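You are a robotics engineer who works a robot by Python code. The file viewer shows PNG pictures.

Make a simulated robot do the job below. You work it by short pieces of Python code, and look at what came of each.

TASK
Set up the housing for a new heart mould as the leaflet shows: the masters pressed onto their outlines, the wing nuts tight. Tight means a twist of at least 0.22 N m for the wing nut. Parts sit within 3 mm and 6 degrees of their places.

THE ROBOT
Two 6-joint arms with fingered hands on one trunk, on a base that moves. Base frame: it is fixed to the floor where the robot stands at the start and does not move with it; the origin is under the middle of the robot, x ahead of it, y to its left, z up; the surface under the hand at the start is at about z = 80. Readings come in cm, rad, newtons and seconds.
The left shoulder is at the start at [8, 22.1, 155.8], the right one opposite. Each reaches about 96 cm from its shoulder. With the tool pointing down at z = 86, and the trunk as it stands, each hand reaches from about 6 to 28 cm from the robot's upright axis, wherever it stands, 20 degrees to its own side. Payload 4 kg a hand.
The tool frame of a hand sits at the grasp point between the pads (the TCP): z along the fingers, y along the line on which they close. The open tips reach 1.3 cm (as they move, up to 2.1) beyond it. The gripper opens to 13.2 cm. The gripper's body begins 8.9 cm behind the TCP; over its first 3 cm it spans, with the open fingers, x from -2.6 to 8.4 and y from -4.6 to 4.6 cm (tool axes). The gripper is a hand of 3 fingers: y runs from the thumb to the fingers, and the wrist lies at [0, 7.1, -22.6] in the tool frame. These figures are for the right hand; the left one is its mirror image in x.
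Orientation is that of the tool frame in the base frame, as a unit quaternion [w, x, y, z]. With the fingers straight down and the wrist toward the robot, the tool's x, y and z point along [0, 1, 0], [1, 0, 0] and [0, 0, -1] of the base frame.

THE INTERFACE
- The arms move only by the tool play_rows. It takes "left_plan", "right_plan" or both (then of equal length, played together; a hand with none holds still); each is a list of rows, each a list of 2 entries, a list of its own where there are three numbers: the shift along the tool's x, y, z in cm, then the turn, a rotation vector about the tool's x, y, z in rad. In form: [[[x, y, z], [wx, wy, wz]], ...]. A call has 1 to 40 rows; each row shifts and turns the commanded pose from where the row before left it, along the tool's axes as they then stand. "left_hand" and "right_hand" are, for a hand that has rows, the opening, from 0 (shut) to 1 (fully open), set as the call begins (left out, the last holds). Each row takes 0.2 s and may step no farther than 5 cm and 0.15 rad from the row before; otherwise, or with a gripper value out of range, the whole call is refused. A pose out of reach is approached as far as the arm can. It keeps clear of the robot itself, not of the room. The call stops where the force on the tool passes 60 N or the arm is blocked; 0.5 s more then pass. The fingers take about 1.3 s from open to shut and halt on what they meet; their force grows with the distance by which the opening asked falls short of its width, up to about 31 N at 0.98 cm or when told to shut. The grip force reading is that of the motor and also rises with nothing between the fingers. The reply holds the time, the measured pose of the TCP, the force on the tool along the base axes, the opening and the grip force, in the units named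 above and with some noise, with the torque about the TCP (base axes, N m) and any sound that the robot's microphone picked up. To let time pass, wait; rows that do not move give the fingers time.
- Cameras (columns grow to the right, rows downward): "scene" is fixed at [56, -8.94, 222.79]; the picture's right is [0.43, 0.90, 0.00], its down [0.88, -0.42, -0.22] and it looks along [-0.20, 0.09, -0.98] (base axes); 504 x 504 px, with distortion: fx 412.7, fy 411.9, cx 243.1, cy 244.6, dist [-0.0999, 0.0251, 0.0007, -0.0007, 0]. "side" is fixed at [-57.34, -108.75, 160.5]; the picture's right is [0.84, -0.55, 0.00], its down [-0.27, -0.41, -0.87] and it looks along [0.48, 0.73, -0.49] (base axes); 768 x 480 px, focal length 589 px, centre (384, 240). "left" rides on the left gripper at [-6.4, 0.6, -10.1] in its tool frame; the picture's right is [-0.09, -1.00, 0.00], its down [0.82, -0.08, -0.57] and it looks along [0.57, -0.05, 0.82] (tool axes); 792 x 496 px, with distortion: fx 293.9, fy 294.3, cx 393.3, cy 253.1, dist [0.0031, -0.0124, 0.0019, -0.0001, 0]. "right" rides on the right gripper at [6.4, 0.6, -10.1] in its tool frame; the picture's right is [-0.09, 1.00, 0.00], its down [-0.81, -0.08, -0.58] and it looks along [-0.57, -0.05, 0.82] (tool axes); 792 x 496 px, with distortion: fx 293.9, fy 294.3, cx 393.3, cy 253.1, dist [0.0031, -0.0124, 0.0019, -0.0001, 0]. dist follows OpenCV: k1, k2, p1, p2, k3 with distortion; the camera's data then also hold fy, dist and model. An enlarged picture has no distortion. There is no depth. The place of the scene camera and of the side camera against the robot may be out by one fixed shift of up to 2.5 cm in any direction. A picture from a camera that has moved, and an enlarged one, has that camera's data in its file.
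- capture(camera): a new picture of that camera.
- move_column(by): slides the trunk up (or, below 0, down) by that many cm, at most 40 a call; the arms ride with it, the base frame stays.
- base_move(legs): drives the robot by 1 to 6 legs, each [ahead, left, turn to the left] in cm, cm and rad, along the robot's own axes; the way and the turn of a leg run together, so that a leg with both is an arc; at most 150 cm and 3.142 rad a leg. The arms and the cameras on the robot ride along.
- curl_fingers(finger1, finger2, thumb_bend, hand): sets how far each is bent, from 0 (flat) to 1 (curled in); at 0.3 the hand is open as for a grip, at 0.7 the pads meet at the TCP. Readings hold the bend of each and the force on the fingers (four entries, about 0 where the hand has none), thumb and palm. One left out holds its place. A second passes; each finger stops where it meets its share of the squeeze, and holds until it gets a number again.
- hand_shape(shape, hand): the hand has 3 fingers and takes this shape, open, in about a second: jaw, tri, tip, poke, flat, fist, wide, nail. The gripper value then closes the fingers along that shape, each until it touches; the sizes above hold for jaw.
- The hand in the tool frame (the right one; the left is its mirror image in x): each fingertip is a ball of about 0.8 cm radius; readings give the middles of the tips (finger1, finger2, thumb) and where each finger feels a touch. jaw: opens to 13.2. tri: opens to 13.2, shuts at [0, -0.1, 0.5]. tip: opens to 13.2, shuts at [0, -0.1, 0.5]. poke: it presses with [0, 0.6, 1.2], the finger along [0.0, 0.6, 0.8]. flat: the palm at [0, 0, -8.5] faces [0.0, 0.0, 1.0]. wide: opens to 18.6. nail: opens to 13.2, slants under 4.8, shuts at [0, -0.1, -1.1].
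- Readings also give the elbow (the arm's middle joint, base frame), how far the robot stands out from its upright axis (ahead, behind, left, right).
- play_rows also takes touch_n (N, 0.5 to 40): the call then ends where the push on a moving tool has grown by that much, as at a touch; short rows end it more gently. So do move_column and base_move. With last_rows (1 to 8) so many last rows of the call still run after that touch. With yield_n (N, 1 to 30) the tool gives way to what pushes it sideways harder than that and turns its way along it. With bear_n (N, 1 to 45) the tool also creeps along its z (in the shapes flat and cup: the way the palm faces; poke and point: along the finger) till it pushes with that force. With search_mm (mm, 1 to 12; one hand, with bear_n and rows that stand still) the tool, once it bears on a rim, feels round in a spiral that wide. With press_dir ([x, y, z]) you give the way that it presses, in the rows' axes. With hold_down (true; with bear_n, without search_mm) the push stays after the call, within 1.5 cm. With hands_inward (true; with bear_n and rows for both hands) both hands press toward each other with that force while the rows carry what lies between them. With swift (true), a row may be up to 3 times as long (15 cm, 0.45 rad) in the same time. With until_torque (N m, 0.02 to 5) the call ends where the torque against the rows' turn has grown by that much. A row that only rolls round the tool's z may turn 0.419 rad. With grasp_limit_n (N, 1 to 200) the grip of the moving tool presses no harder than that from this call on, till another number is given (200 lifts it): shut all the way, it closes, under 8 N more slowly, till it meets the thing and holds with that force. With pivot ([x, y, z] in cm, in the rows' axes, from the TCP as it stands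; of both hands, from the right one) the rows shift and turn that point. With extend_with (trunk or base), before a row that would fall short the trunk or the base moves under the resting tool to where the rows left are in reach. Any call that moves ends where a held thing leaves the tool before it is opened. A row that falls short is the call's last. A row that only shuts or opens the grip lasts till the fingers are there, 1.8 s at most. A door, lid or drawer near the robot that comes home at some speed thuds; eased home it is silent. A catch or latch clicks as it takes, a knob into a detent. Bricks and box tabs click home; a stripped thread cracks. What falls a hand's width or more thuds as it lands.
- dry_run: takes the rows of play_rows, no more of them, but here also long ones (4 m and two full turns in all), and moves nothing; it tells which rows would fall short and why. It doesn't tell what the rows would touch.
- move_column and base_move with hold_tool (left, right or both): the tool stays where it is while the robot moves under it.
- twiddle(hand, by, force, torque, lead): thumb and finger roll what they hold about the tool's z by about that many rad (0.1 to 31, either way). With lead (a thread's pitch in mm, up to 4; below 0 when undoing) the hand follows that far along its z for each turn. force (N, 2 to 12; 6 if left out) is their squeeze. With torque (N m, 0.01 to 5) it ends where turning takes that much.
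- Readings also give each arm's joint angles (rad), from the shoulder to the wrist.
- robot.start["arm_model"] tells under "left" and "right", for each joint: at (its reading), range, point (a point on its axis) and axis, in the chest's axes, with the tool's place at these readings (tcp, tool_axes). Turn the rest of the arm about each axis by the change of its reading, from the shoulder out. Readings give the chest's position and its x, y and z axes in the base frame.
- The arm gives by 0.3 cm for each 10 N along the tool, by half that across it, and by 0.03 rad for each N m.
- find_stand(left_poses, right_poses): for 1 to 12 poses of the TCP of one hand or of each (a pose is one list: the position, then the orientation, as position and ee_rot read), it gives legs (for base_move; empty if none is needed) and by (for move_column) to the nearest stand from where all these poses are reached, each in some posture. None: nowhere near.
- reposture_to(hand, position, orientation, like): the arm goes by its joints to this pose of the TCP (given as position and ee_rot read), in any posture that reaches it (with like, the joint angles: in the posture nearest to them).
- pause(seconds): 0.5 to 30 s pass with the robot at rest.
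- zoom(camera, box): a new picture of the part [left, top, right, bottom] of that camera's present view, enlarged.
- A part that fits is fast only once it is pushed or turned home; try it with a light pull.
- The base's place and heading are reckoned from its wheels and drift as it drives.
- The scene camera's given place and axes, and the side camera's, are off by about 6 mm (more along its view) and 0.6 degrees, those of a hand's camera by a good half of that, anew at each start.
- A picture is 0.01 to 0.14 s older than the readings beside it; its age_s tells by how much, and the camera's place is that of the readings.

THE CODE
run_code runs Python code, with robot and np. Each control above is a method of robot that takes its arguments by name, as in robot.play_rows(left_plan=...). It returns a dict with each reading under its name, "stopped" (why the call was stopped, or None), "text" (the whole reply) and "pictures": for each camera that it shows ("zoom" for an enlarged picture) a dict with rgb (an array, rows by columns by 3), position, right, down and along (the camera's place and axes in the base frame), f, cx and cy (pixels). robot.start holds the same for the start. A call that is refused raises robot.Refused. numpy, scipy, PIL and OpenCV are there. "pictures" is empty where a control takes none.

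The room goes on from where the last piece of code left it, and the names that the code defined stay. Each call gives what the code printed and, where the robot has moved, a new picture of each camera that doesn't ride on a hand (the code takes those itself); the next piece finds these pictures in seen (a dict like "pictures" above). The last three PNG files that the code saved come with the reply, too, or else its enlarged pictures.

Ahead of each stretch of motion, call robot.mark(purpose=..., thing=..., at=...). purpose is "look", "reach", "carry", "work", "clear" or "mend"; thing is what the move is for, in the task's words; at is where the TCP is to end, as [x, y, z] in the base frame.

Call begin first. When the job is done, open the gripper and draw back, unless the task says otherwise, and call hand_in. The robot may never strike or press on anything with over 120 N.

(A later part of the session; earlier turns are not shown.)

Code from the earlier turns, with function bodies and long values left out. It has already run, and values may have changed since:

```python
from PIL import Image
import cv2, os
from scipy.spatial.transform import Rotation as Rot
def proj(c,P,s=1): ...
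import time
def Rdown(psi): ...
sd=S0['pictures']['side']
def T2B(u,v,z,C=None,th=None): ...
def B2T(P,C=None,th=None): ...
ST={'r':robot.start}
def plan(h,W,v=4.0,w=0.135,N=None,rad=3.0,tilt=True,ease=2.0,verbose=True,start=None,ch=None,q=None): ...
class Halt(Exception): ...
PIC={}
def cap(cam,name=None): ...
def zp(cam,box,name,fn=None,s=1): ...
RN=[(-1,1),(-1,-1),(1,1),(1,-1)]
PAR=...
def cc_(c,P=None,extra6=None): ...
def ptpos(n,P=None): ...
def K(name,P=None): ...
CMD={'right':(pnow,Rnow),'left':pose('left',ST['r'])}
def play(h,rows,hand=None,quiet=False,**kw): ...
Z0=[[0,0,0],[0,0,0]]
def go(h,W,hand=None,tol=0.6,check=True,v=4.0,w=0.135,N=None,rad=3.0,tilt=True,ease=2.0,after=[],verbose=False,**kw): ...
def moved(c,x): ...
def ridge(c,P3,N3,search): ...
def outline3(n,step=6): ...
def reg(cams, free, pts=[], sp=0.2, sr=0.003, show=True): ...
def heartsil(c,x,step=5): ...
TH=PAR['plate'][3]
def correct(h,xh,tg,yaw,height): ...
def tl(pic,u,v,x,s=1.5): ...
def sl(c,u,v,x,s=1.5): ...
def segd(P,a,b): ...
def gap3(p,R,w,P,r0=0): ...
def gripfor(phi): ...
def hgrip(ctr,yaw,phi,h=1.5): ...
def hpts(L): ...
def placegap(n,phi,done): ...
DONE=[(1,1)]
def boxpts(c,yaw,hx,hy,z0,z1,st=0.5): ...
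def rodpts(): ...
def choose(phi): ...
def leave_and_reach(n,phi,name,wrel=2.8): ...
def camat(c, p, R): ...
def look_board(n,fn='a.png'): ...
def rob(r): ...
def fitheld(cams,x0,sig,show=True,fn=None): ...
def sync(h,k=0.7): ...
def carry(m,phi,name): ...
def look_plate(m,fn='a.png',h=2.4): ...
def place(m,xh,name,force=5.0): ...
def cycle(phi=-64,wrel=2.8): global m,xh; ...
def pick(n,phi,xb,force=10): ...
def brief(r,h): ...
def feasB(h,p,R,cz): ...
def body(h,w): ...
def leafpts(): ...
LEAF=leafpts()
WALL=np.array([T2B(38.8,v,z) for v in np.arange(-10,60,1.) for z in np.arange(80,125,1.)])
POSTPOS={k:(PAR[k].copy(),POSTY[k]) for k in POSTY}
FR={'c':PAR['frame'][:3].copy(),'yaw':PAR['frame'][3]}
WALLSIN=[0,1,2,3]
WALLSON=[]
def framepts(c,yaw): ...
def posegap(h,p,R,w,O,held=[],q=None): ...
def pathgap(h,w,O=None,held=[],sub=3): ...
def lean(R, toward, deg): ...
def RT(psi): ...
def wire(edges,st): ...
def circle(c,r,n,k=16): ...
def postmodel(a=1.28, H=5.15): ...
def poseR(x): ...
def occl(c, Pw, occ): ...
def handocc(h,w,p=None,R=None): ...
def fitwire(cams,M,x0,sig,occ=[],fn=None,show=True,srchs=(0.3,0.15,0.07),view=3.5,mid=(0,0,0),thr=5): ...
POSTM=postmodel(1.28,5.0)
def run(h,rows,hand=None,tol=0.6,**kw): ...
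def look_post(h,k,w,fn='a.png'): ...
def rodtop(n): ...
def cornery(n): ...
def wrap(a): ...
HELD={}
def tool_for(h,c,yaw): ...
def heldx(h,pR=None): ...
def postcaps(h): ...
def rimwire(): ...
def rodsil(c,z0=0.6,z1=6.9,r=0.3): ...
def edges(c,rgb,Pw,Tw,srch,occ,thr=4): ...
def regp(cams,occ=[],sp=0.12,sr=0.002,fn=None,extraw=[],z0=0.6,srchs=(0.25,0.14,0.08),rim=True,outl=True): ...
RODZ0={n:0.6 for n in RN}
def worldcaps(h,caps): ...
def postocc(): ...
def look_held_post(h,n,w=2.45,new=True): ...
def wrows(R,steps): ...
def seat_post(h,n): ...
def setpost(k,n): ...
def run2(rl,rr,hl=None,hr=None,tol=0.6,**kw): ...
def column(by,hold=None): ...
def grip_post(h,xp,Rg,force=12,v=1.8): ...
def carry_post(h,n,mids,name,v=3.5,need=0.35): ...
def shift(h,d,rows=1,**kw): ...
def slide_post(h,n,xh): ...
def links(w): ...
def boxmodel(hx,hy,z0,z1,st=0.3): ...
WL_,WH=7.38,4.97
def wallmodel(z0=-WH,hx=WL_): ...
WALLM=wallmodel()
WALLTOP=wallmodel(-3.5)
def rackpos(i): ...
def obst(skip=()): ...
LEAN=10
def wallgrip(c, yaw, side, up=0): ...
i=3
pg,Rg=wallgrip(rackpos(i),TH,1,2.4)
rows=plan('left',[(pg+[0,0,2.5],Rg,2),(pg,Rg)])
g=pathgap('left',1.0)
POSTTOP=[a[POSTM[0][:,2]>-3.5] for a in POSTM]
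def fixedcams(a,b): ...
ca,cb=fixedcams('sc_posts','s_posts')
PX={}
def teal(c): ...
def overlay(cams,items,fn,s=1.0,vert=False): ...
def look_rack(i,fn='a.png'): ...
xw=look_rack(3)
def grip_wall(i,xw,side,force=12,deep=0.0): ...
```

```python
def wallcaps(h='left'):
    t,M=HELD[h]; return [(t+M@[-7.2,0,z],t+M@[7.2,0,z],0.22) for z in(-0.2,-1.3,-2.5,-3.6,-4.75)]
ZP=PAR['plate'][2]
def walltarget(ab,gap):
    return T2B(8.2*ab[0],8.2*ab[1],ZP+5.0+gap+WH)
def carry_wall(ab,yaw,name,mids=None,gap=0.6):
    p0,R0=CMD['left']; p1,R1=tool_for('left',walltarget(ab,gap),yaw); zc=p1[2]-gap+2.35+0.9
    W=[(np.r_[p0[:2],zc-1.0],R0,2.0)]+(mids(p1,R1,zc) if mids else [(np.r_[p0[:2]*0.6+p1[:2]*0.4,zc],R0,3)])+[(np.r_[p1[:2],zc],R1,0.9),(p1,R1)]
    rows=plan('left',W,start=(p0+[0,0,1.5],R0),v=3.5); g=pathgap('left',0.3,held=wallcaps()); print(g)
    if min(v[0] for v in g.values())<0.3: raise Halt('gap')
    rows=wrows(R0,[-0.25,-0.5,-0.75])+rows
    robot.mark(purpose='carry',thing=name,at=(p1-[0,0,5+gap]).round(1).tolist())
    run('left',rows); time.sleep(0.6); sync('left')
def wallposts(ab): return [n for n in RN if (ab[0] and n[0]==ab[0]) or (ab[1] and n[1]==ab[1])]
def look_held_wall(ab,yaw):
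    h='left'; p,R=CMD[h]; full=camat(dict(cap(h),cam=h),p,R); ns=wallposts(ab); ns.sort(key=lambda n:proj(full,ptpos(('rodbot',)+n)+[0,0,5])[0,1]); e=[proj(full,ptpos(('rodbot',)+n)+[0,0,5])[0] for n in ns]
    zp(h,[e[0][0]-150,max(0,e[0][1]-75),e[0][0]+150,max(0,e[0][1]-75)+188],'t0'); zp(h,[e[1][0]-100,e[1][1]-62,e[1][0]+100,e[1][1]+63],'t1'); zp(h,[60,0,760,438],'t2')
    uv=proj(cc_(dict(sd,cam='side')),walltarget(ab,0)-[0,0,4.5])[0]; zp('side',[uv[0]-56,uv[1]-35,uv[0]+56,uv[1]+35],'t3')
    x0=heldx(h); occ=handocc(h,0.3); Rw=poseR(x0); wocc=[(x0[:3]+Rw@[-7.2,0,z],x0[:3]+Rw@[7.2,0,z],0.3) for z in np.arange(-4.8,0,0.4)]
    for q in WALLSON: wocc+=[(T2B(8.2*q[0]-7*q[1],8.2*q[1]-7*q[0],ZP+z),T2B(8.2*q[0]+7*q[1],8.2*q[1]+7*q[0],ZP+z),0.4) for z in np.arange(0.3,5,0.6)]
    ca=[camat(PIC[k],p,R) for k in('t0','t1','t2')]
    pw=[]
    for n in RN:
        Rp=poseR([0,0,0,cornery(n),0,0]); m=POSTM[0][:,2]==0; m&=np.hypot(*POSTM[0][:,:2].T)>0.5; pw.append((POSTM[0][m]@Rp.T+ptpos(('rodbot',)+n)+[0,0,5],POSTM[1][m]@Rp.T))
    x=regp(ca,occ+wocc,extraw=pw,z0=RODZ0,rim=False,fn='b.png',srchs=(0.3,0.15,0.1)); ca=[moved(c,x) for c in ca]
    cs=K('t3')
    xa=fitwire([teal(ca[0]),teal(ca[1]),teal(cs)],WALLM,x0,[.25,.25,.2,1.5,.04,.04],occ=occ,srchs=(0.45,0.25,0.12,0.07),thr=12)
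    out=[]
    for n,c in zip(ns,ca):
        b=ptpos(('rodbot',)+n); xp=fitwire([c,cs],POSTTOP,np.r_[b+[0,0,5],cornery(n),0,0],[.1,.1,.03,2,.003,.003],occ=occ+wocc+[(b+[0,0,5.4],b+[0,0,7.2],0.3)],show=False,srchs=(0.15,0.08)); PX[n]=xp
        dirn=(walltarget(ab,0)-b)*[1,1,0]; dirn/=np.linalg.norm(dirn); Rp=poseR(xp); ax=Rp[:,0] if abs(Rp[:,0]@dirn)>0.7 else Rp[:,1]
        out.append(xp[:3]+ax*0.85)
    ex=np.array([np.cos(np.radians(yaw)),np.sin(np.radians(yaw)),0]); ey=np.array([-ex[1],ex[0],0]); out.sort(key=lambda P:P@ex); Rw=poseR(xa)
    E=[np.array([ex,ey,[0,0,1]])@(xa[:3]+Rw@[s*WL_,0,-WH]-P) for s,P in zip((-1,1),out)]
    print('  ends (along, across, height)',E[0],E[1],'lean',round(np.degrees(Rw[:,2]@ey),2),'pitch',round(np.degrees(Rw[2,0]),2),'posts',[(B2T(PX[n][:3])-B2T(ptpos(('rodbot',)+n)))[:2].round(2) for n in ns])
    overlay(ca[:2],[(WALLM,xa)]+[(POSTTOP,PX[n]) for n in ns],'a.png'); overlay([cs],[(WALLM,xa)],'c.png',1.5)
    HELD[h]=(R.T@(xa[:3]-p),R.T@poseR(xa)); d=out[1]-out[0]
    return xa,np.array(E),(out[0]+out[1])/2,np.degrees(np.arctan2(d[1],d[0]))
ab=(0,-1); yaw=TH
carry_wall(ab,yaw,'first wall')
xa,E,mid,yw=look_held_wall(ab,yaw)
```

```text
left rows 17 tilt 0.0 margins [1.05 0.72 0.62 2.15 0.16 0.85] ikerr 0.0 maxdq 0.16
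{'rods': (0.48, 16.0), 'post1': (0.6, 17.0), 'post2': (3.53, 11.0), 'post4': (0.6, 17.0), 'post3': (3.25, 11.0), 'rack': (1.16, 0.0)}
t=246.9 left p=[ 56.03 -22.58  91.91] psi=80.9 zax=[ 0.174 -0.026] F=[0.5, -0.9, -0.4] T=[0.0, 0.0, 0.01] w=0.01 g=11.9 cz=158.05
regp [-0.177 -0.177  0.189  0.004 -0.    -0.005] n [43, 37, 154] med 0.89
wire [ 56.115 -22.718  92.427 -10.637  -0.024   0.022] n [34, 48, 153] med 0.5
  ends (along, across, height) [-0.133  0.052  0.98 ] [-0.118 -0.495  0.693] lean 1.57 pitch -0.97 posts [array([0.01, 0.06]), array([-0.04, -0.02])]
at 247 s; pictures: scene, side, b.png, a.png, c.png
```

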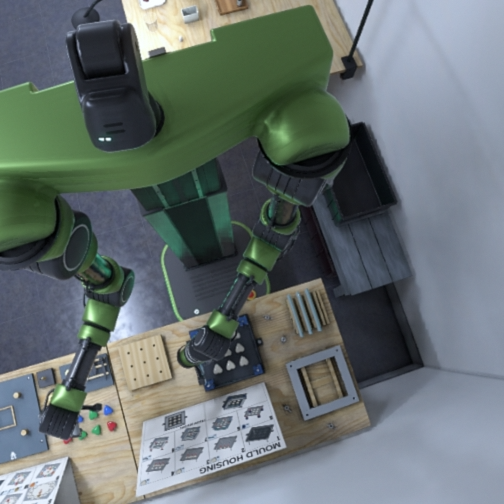

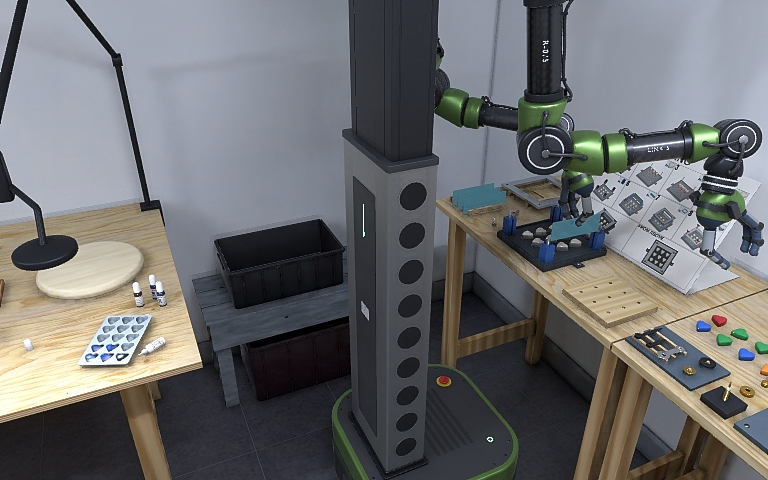

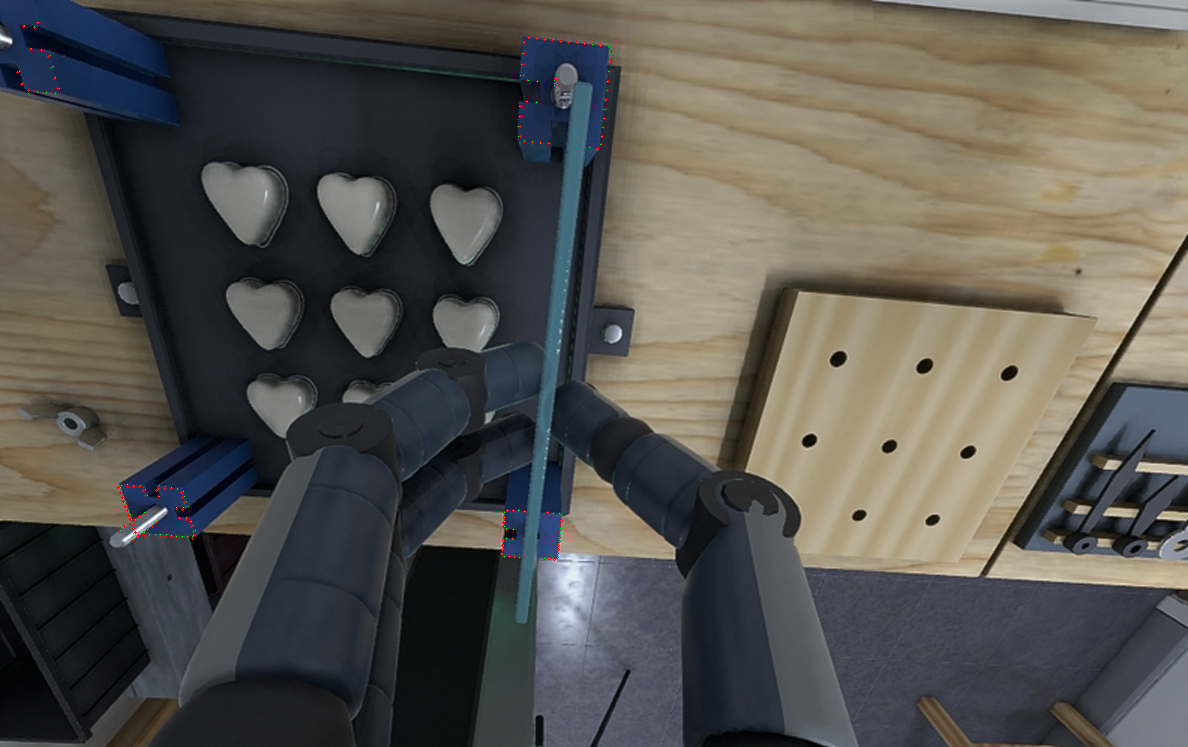

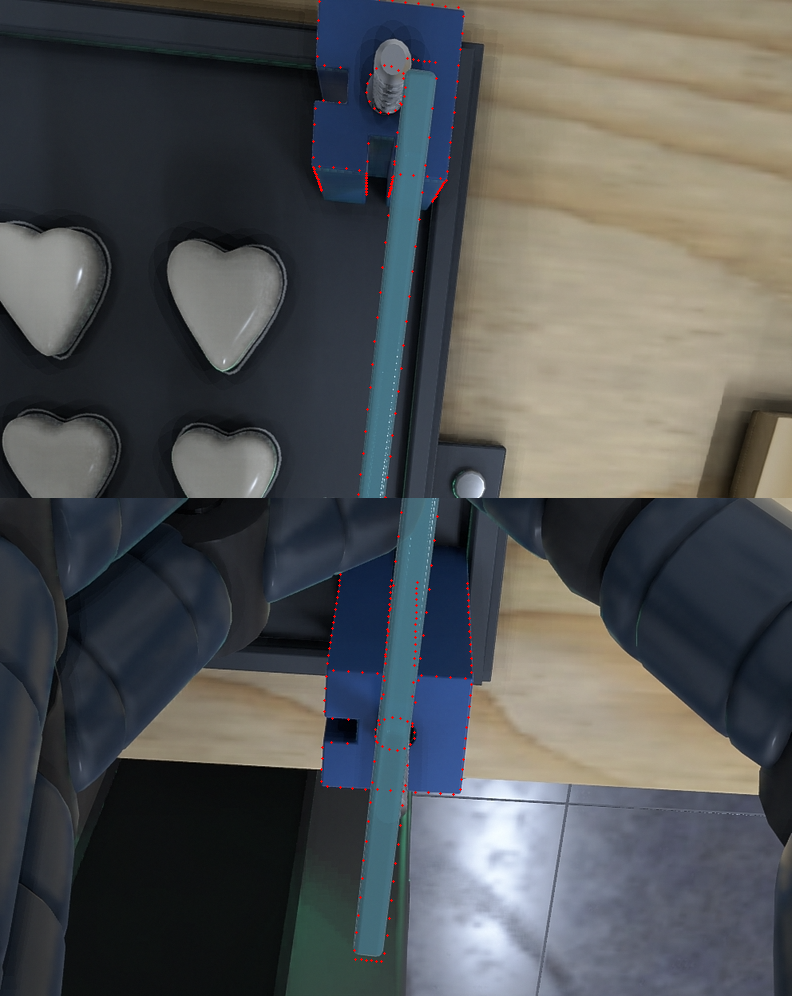

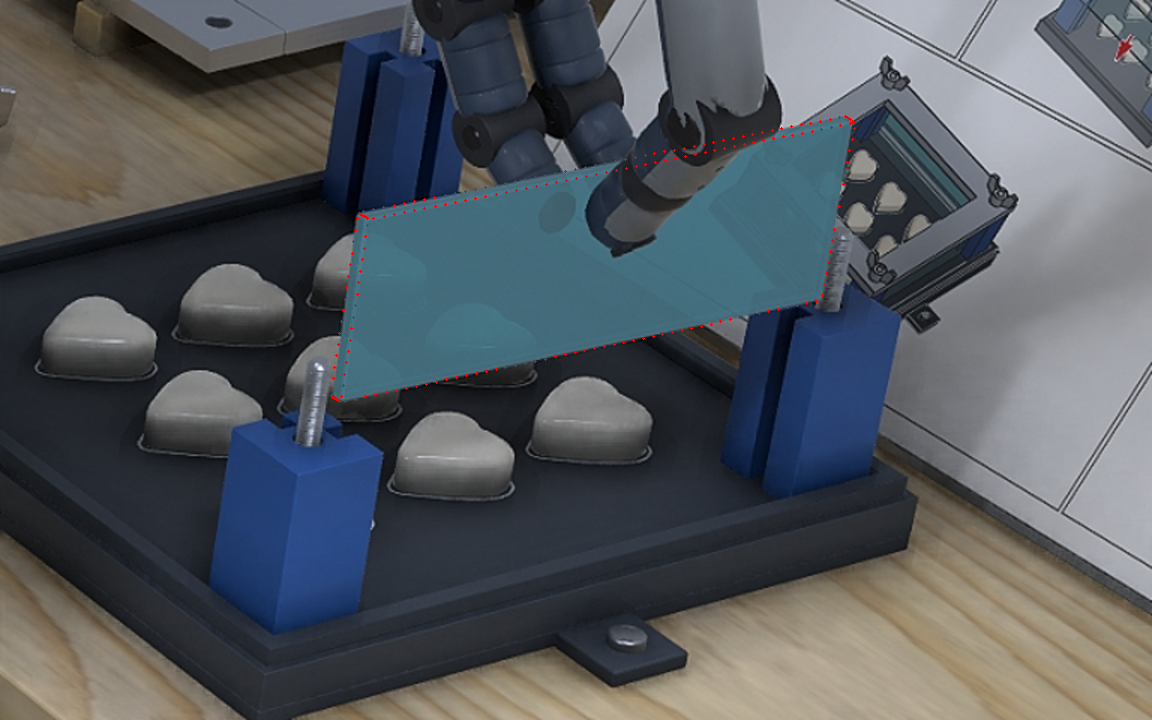

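```python
import inspect
WL_=7.32
def wallmodel(z0=-WH,hx=None,hy=0.19):
    hx=hx or WL_
    E=boxmodel(hx,hy,z0,0); long=[e for e in E if abs(e[0][0]-e[1][0])>1]; rest=[e for e in E if abs(e[0][0]-e[1][0])<=1]
    if z0>-WH: long=[e for e in long if e[0][2]==0]; rest=[e for e in rest if not(e[0][2]==z0 and e[1][2]==z0)]
    short=[e for e in rest if e[0][2]==e[1][2]]; vert=[e for e in rest if e[0][2]!=e[1][2]]
    return [np.vstack(x) for x in zip(wire(long,0.3),wire(vert,0.3),wire(short,0.06))]
z0top=WALLTOP[0][:,2].min(); print(z0top)
WALLM=wallmodel(); WALLTOP=wallmodel(round(z0top,1)-0.1)
xa,E,mid,yw=look_held_wall((0,-1),TH)
```

```text
-3.340909090909091
regp [-0.173 -0.182  0.189  0.004  0.    -0.005] n [48, 36, 156] med 0.82
wire [ 56.073 -22.713  92.452 -10.784  -0.034   0.021] n [40, 49, 156] med 0.45
  ends (along, across, height) [-0.1    0.03   0.985] [-0.2   -0.548  0.739] lean 2.11 pitch -0.79 posts [array([0.01, 0.05]), array([-0.04, -0.03])]
at 247 s; pictures: b.png, a.png, c.png
```

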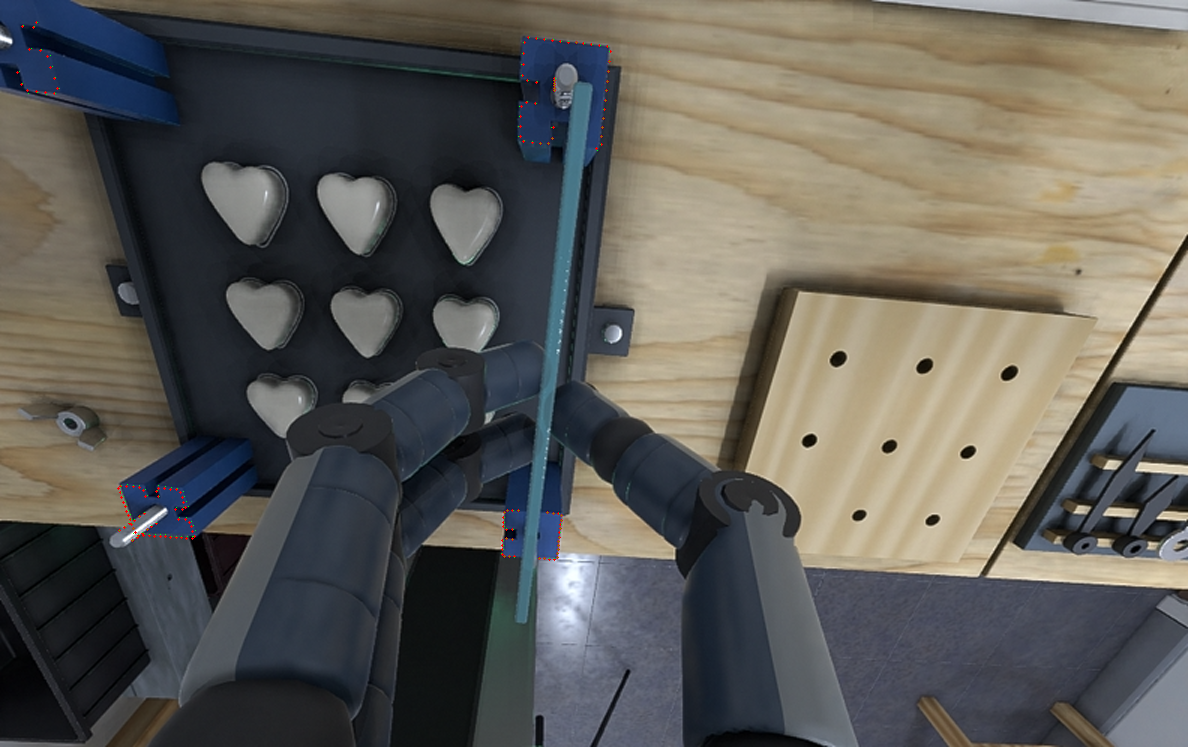

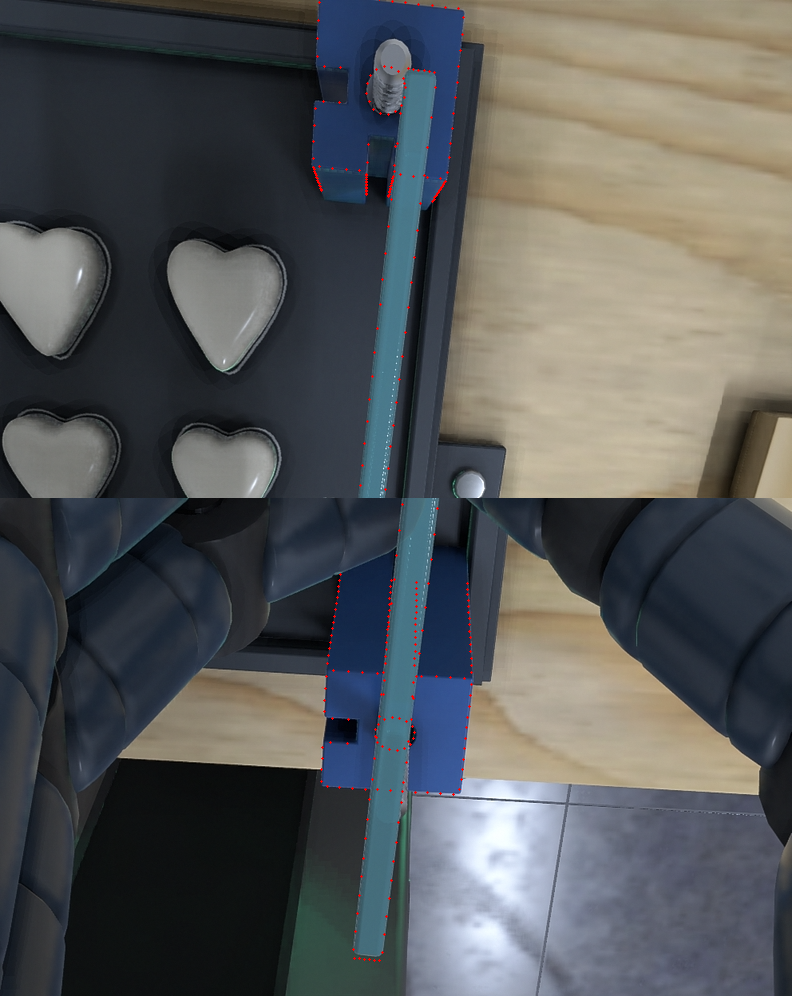

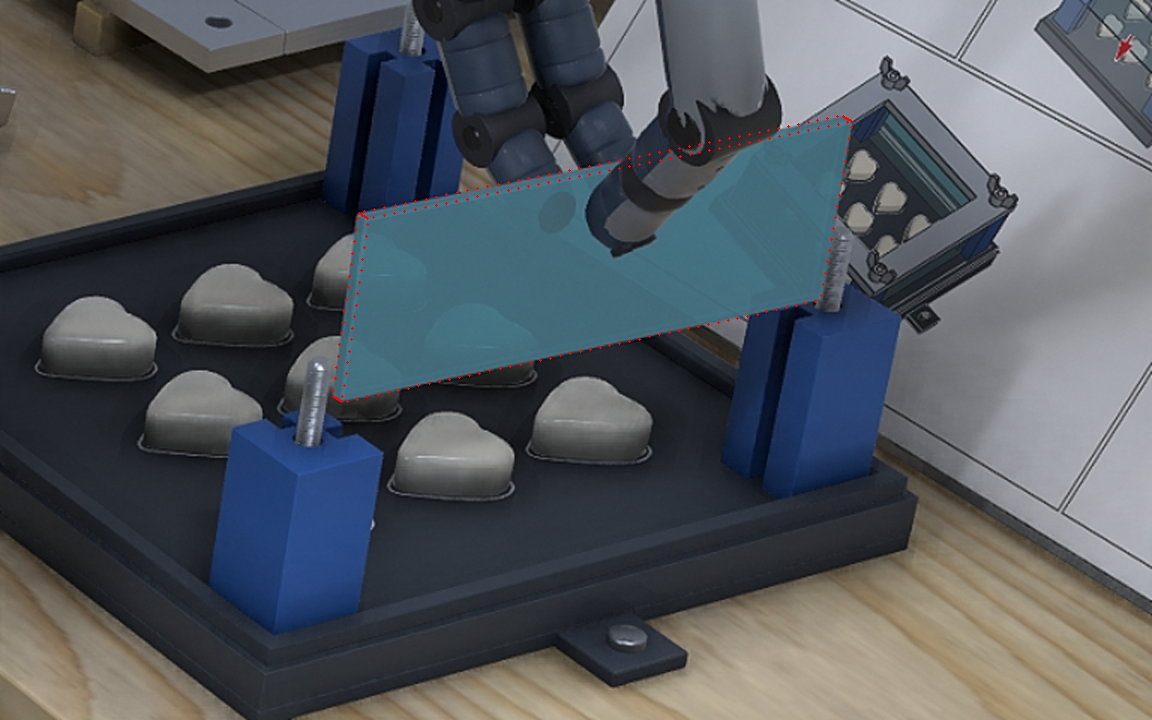

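```python
p1,R1=tool_for('left',np.r_[mid[:2],ZP+5+0.38+WH],yw)
print(p1-CMD['left'][0],np.degrees(Rot.from_matrix(R1@CMD['left'][1].T).as_rotvec()))
robot.mark(purpose='carry',thing='first wall',at=(p1-[0,0,5.38]).round(1).tolist())
go('left',[(p1,R1)],N=3,tilt=False)
time.sleep(0.5); sync('left')
xa,E,mid,yw=look_held_wall((0,-1),TH)
```

```text
[ 0.094  0.084 -0.489] [ 1.978 -1.142  2.243]
t=248.1 left p=[ 56.06 -22.58  91.42] psi=83.3 zax=[0.195 0.018] F=[0.0, -0.8, 0.0] T=[-0.03, -0.01, 0.0] w=0.01 g=12.9 cz=157.91
regp [-0.063 -0.14   0.088  0.003  0.001 -0.002] n [26, 37, 143] med 0.37
wire [ 56.171 -22.638  91.878  -8.362  -0.013   0.003] n [40, 48, 155] med 0.51
  ends (along, across, height) [ 0.035 -0.113  0.32 ] [-0.029 -0.014  0.249] lean 0.74 pitch -0.05 posts [array([-0.  ,  0.03]), array([-0.02,  0.01])]
at 248 s; pictures: scene, side, b.png, a.png, c.png
```

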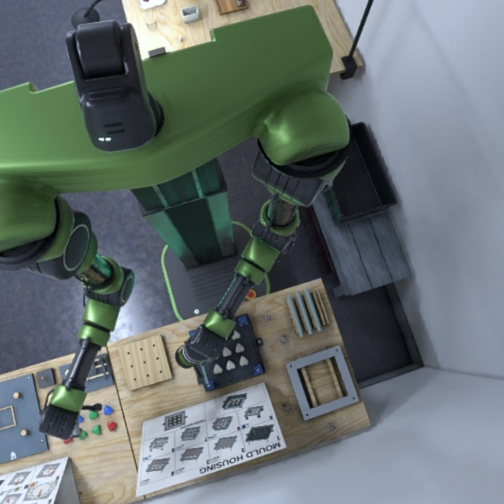

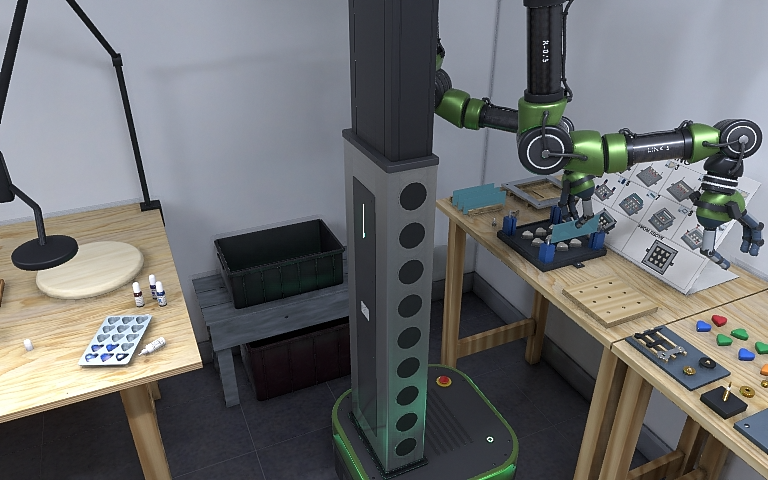

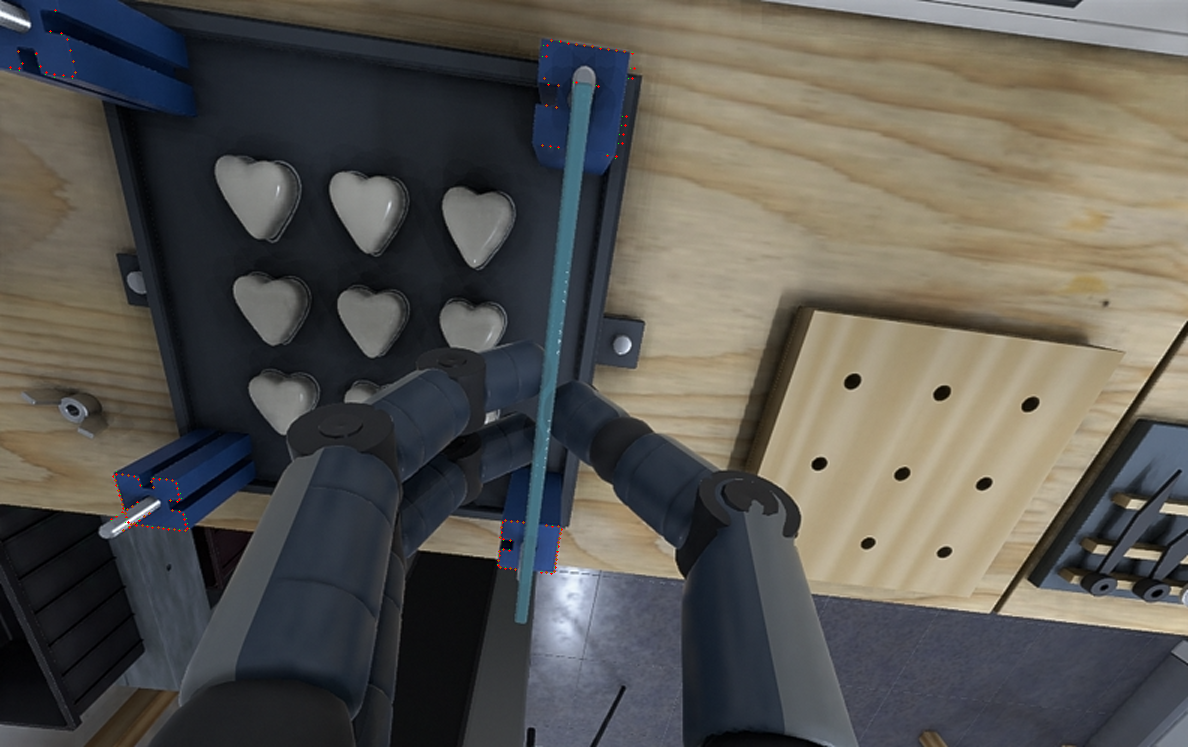

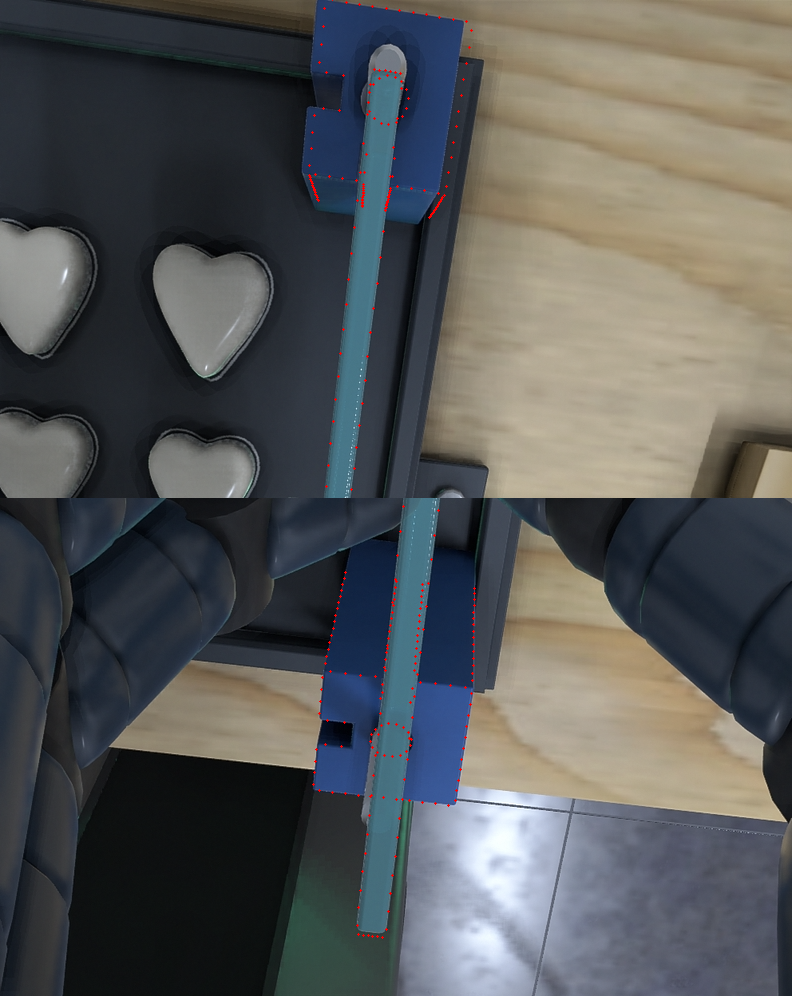

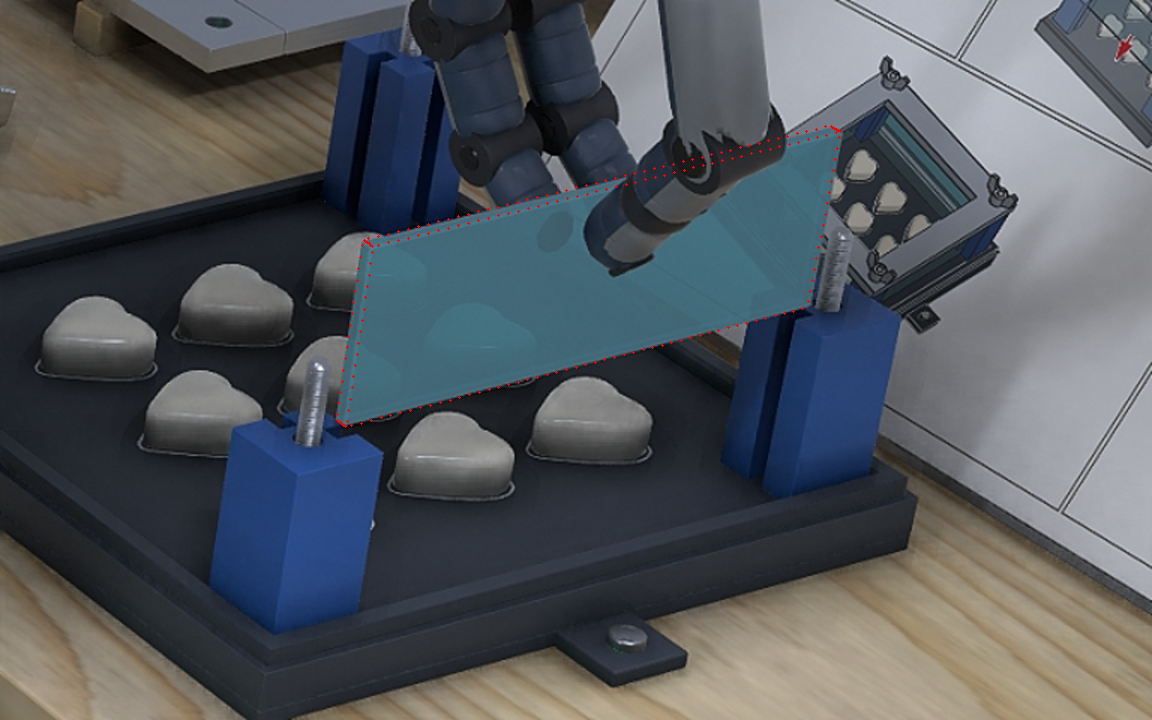

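```python
def look_held_wall(ab,yaw,new=True):
    h='left'; p,R=CMD[h]; ns=wallposts(ab); full=camat(dict(cap(h),cam=h),p,R); ns.sort(key=lambda n:proj(full,ptpos(('rodbot',)+n)+[0,0,5])[0,1]); e=[proj(full,ptpos(('rodbot',)+n)+[0,0,5])[0] for n in ns]
    if new:
        zp(h,[e[0][0]-150,max(0,e[0][1]-75),e[0][0]+150,max(0,e[0][1]-75)+188],'t0'); zp(h,[e[1][0]-100,e[1][1]-62,e[1][0]+100,e[1][1]+63],'t1'); zp(h,[60,0,760,438],'t2')
        uv=proj(cc_(dict(sd,cam='side')),walltarget(ab,0)-[0,0,4.5])[0]; zp('side',[uv[0]-56,uv[1]-35,uv[0]+56,uv[1]+35],'t3')
    x0=heldx(h); occ=handocc(h,0.3); Rw=poseR(x0); wocc=[(x0[:3]+Rw@[-7.2,0,z],x0[:3]+Rw@[7.2,0,z],0.3) for z in np.arange(-4.8,0,0.4)]
    for q in WALLSON: wocc+=[(T2B(8.2*q[0]-7*q[1],8.2*q[1]-7*q[0],ZP+z),T2B(8.2*q[0]+7*q[1],8.2*q[1]+7*q[0],ZP+z),0.4) for z in np.arange(0.3,5,0.6)]
    ca=[camat(PIC[k],p,R) for k in('t0','t1','t2')]
    pw=[]
    for n in RN:
        Rp=poseR([0,0,0,cornery(n),0,0]); m=POSTM[0][:,2]==0; m&=np.hypot(*POSTM[0][:,:2].T)>0.5; pw.append((POSTM[0][m]@Rp.T+ptpos(('rodbot',)+n)+[0,0,5],POSTM[1][m]@Rp.T))
    x=regp(ca,occ+wocc,extraw=pw,z0=RODZ0,rim=False,srchs=(0.55,0.45,0.3,0.15,0.1)); ca=[moved(c,x) for c in ca]
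    cs=K('t3')
    xa=fitwire([teal(ca[0]),teal(ca[1]),teal(cs)],WALLM,x0,[.25,.25,.2,1.5,.04,.04],occ=occ,srchs=(0.45,0.25,0.12,0.07),thr=12)
    out=[]
    for n,c in zip(ns,ca):
        b=ptpos(('rodbot',)+n); xp=fitwire([c],POSTTOP,np.r_[b+[0,0,5],cornery(n),0,0],[.2,.2,.02,2,.002,.002],occ=occ+wocc+[(b+[0,0,5.4],b+[0,0,7.2],0.3)],show=False,srchs=(0.3,0.15,0.08)); PX[n]=xp
        dirn=(walltarget(ab,0)-b)*[1,1,0]; dirn/=np.linalg.norm(dirn); Rp=poseR(xp); ax=Rp[:,0] if abs(Rp[:,0]@dirn)>0.7 else Rp[:,1]
        out.append(xp[:3]+ax*np.sign(ax@dirn)*0.88)
    ex=np.array([np.cos(np.radians(yaw)),np.sin(np.radians(yaw)),0]); ey=np.array([-ex[1],ex[0],0]); out.sort(key=lambda P:P@ex); Rw=poseR(xa)
    E=[np.array([ex,ey,[0,0,1]])@(xa[:3]+Rw@[s*WL_,0,-WH]-P) for s,P in zip((-1,1),out)]
    print('  ends (along, across, height)',E[0],E[1],'lean',round(np.degrees(Rw[:,2]@ey),2),'pitch',round(np.degrees(Rw[2,0]),2),'posts',[np.r_[(B2T(PX[n][:3])-B2T(ptpos(('rodbot',)+n)))[:2],PX[n][3]-cornery(n)].round(2) for n in ns])
    overlay(ca[:2],[(WALLM,xa)]+[(POSTTOP,PX[n]) for n in ns],'a.png'); overlay([cs],[(WALLM,xa)],'c.png',1.5)
    HELD[h]=(R.T@(xa[:3]-p),R.T@poseR(xa)); d=out[1]-out[0]
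    return xa,np.array(E),(out[0]+out[1])/2,np.degrees(np.arctan2(d[1],d[0]))
xa,E,mid,yw=look_held_wall((0,-1),TH)
```

```text
regp [-0.068 -0.146  0.091  0.003  0.001 -0.003] n [25, 36, 147] med 0.41
wire [ 56.168 -22.641  91.878  -8.373  -0.012   0.003] n [40, 47, 155] med 0.45
  ends (along, across, height) [-0.012 -0.117  0.303] [-0.008 -0.153  0.285] lean 0.73 pitch -0.06 posts [array([ 0.  ,  0.16, -0.06]), array([-0.01,  0.  ,  0.71])]
at 248 s; pictures: a.png, c.png
```

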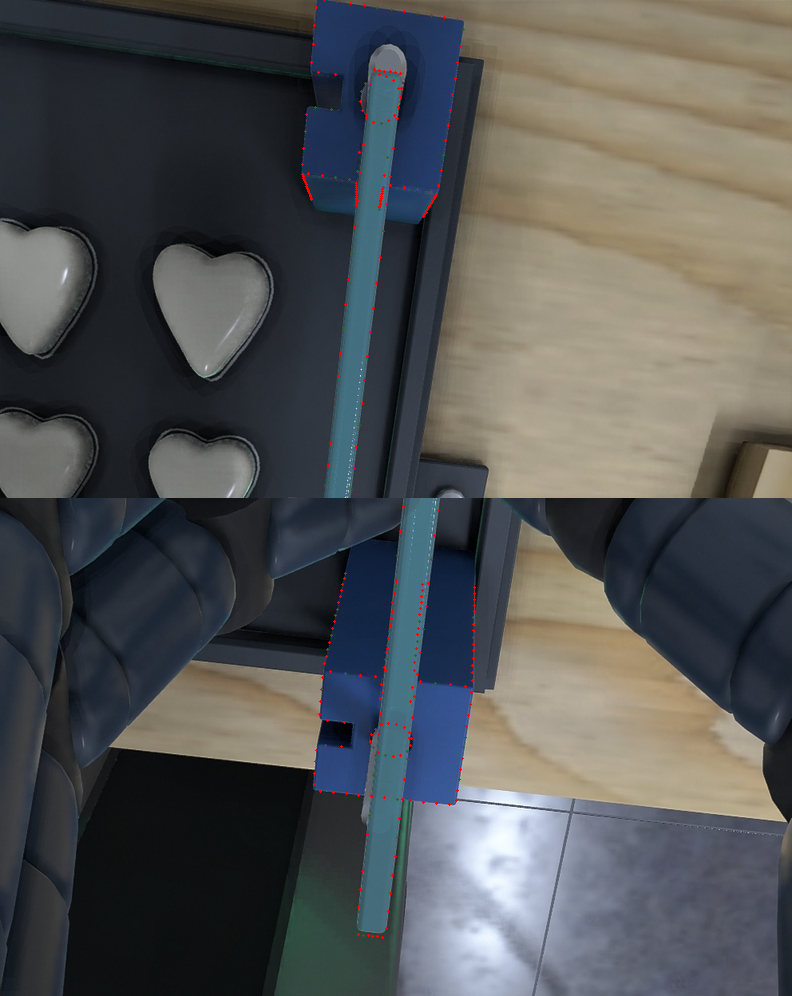

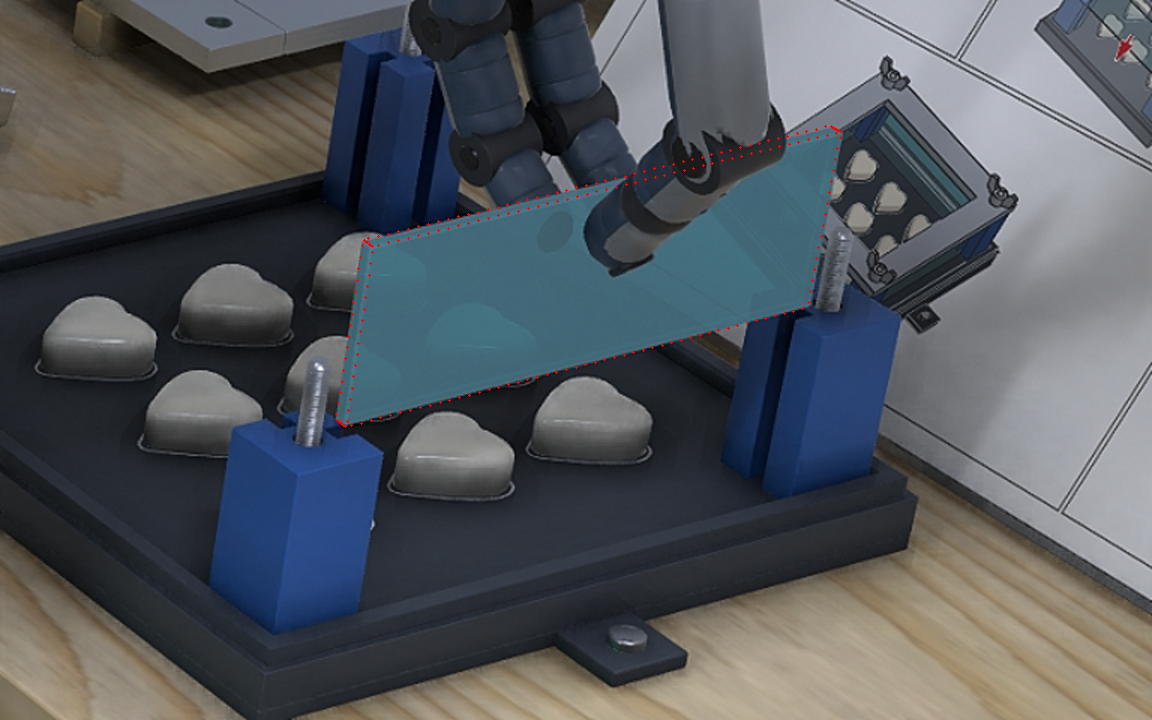

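```python
def insert_wall(E,yaw,touch=4):
    p,R=CMD['left']; ex=np.array([np.cos(np.radians(yaw)),np.sin(np.radians(yaw)),0]); ey=np.array([-ex[1],ex[0],0])
    d=-ex*E[:,0].mean()-ey*E[:,1].mean(); hgt=E[:,2].mean(); lo=E[:,2].min()
    a=max(0,lo-0.25)
    st=[0.05,0.12,0.15,0.15,0.2,0.3,0.4]; rest=hgt+5.0-a-sum(st)-0.5; n=int(np.ceil(rest/0.48)); st+=[rest/n]*n+[0.25,0.15,0.12,0.12,0.1,0.1]
    rows=[[(R.T@(d-[0,0,a])).tolist(),[0,0,0]]]+wrows(R,st)
    z0=p[2]; r=play('left',rows,touch_n=touch); print('   went down',round(z0-CMD['left'][0][2],2),'of',round(hgt+5,2),r['stopped']); return r
r=insert_wall(E,TH)
uv=proj(cc_(dict(sd,cam='side')),walltarget((0,-1),0)-[0,0,7])[0]; zp('side',[uv[0]-56,uv[1]-35,uv[0]+56,uv[1]+35],'t3'); Image.fromarray(PIC['t3']['rgb']).save('c.png')
Image.fromarray(cap('left')['rgb']).save('a.png')
```

```text
t=253.2 left p=[ 56.11 -22.65  86.08] psi=83.3 zax=[0.195 0.018] F=[0.9, -0.5, 0.8] T=[0.05, -0.01, 0.02] w=0.01 g=11.6 cz=157.91
    ["stopped in row 22 (left hand): the force on the tool changed by as much as was asked; the commanded pose now lies on the row's line, as far along as the tool got"]
   went down 5.33 of 5.29 stopped in row 22 (left hand): the force on the tool changed by as much as was asked; the commanded pose now lies on the row's line, as far along as the tool got
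at 253 s; pictures: scene, side, c.png, a.png
```

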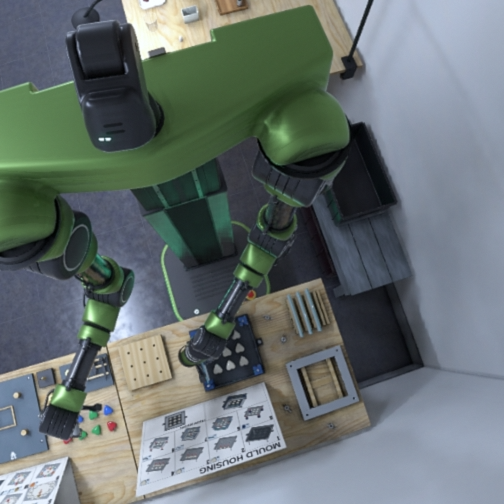

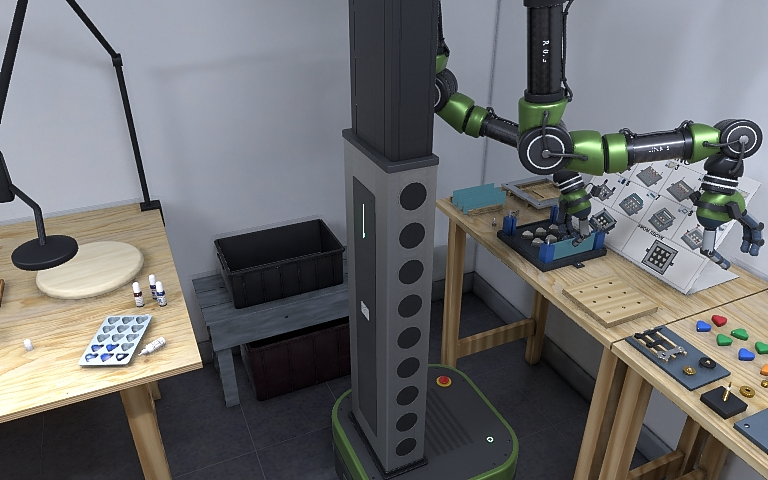

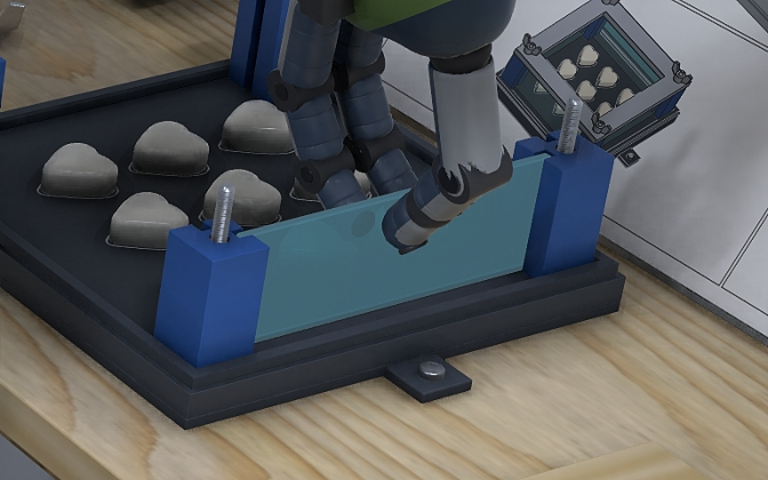

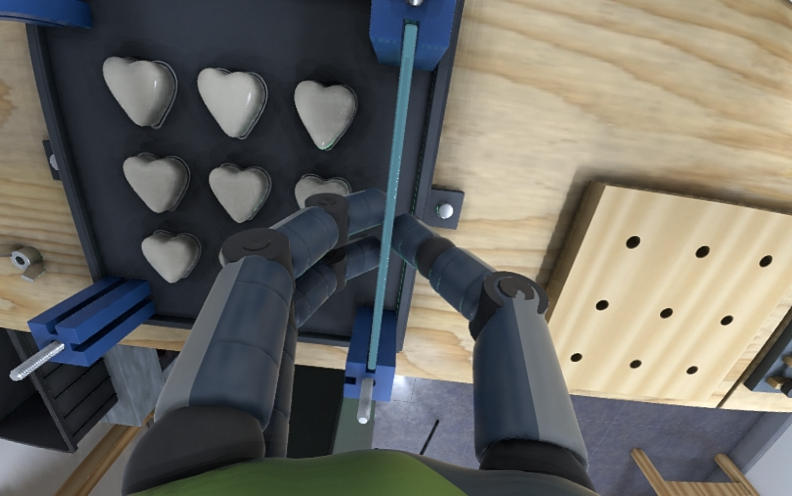

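```python
WALLSON.append((0,-1))
p0,R0=CMD['left']; pg,Rg=wallgrip(rackpos(2),TH,1,2.4)
W=[(np.r_[p0[:2],91.3],R0,2.5),(np.r_[pg[:2],91.0],Rg,2.5),(pg,Rg)]
rows=plan('left',W,v=4.0); print(len(rows),pathgap('left',0.95))
print(robot.dry_run(left_plan=rows)['text'][:200])
```

```text
left rows 14 tilt 0.0 margins [1.02 0.73 0.72 2.15 0.3  0.8 ] ikerr 0.0 maxdq 0.19
14 {'hearts': (2.46, 0.0), 'rack': (0.94, 14.0), 'walls': (0.23, 0.0)}
every row is in reach
left fingertips at the last pose, as now bent (base frame): [[59.0, 18.4, 87.1], [56.6, 18.8, 86.8], [57.6, 17.1, 87.0]]
at 253 s; pictures: scene, side
```

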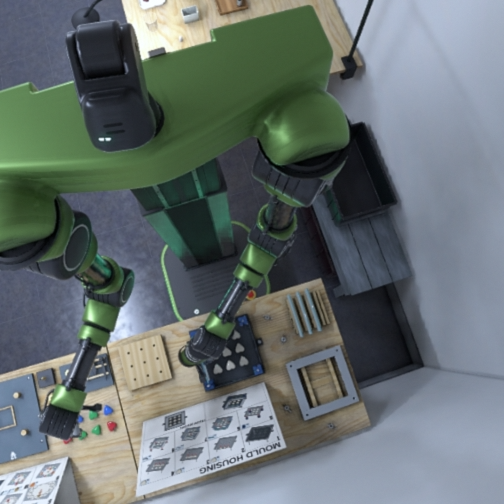

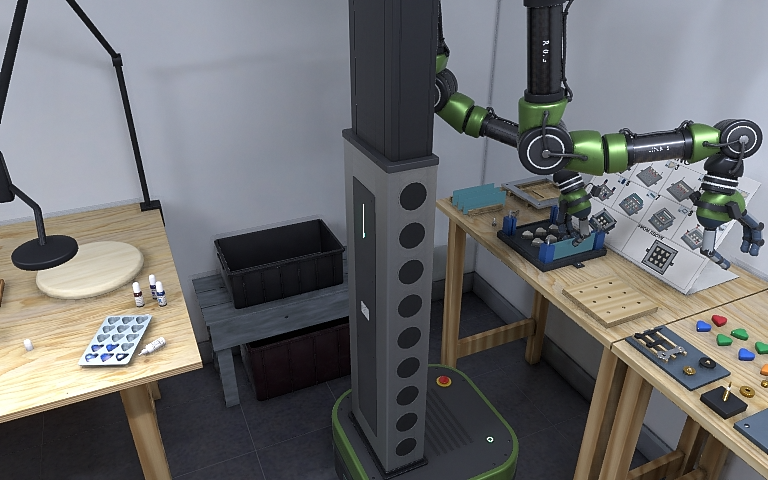

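```python
robot.mark(purpose='clear',thing='first wall',at=(p0+[0,0,3]).round(1).tolist())
play('left',[Z0],hand=1.0/13.2)
p0,R0=CMD['left']
rows=wrows(R0,[-0.4,-0.9])+plan('left',W,v=4.0,start=(p0+[0,0,1.3],R0),ease=1.0)
robot.mark(purpose='reach',thing='second wall',at=(pg-[0,0,2.4]).round(1).tolist())
run('left',rows); time.sleep(0.5); sync('left')
xw=look_rack(2)
uv=proj(cc_(dict(sd,cam='side')),walltarget((0,-1),0)-[0,0,7])[0]; zp('side',[uv[0]-56,uv[1]-35,uv[0]+56,uv[1]+35],'t3'); Image.fromarray(PIC['t3']['rgb']).save('c.png')
```

```text
t=254.4 left p=[ 56.08 -22.63  86.06] psi=83.3 zax=[0.195 0.018] F=[0.3, -0.5, 0.1] T=[0.0, 0.02, 0.0] w=1.05 g=0.0 cz=157.91
left rows 13 tilt 0.0 margins [1.02 0.73 0.72 2.15 0.29 0.8 ] ikerr 0.0 maxdq 0.18
t=257.8 left p=[57.54 17.87 87.48] psi=81.2 zax=[ 0.173 -0.031] F=[0.9, -0.2, -0.5] T=[0.01, 0.01, -0.03] w=1.07 g=0.1 cz=157.92
wire [57.46  17.751 85.389 -8.643  0.     0.   ] n [52, 64] med 0.32
  vs model [-0.159  0.036 -0.171] 0.18
at 258 s; pictures: scene, side, a.png, c.png
```

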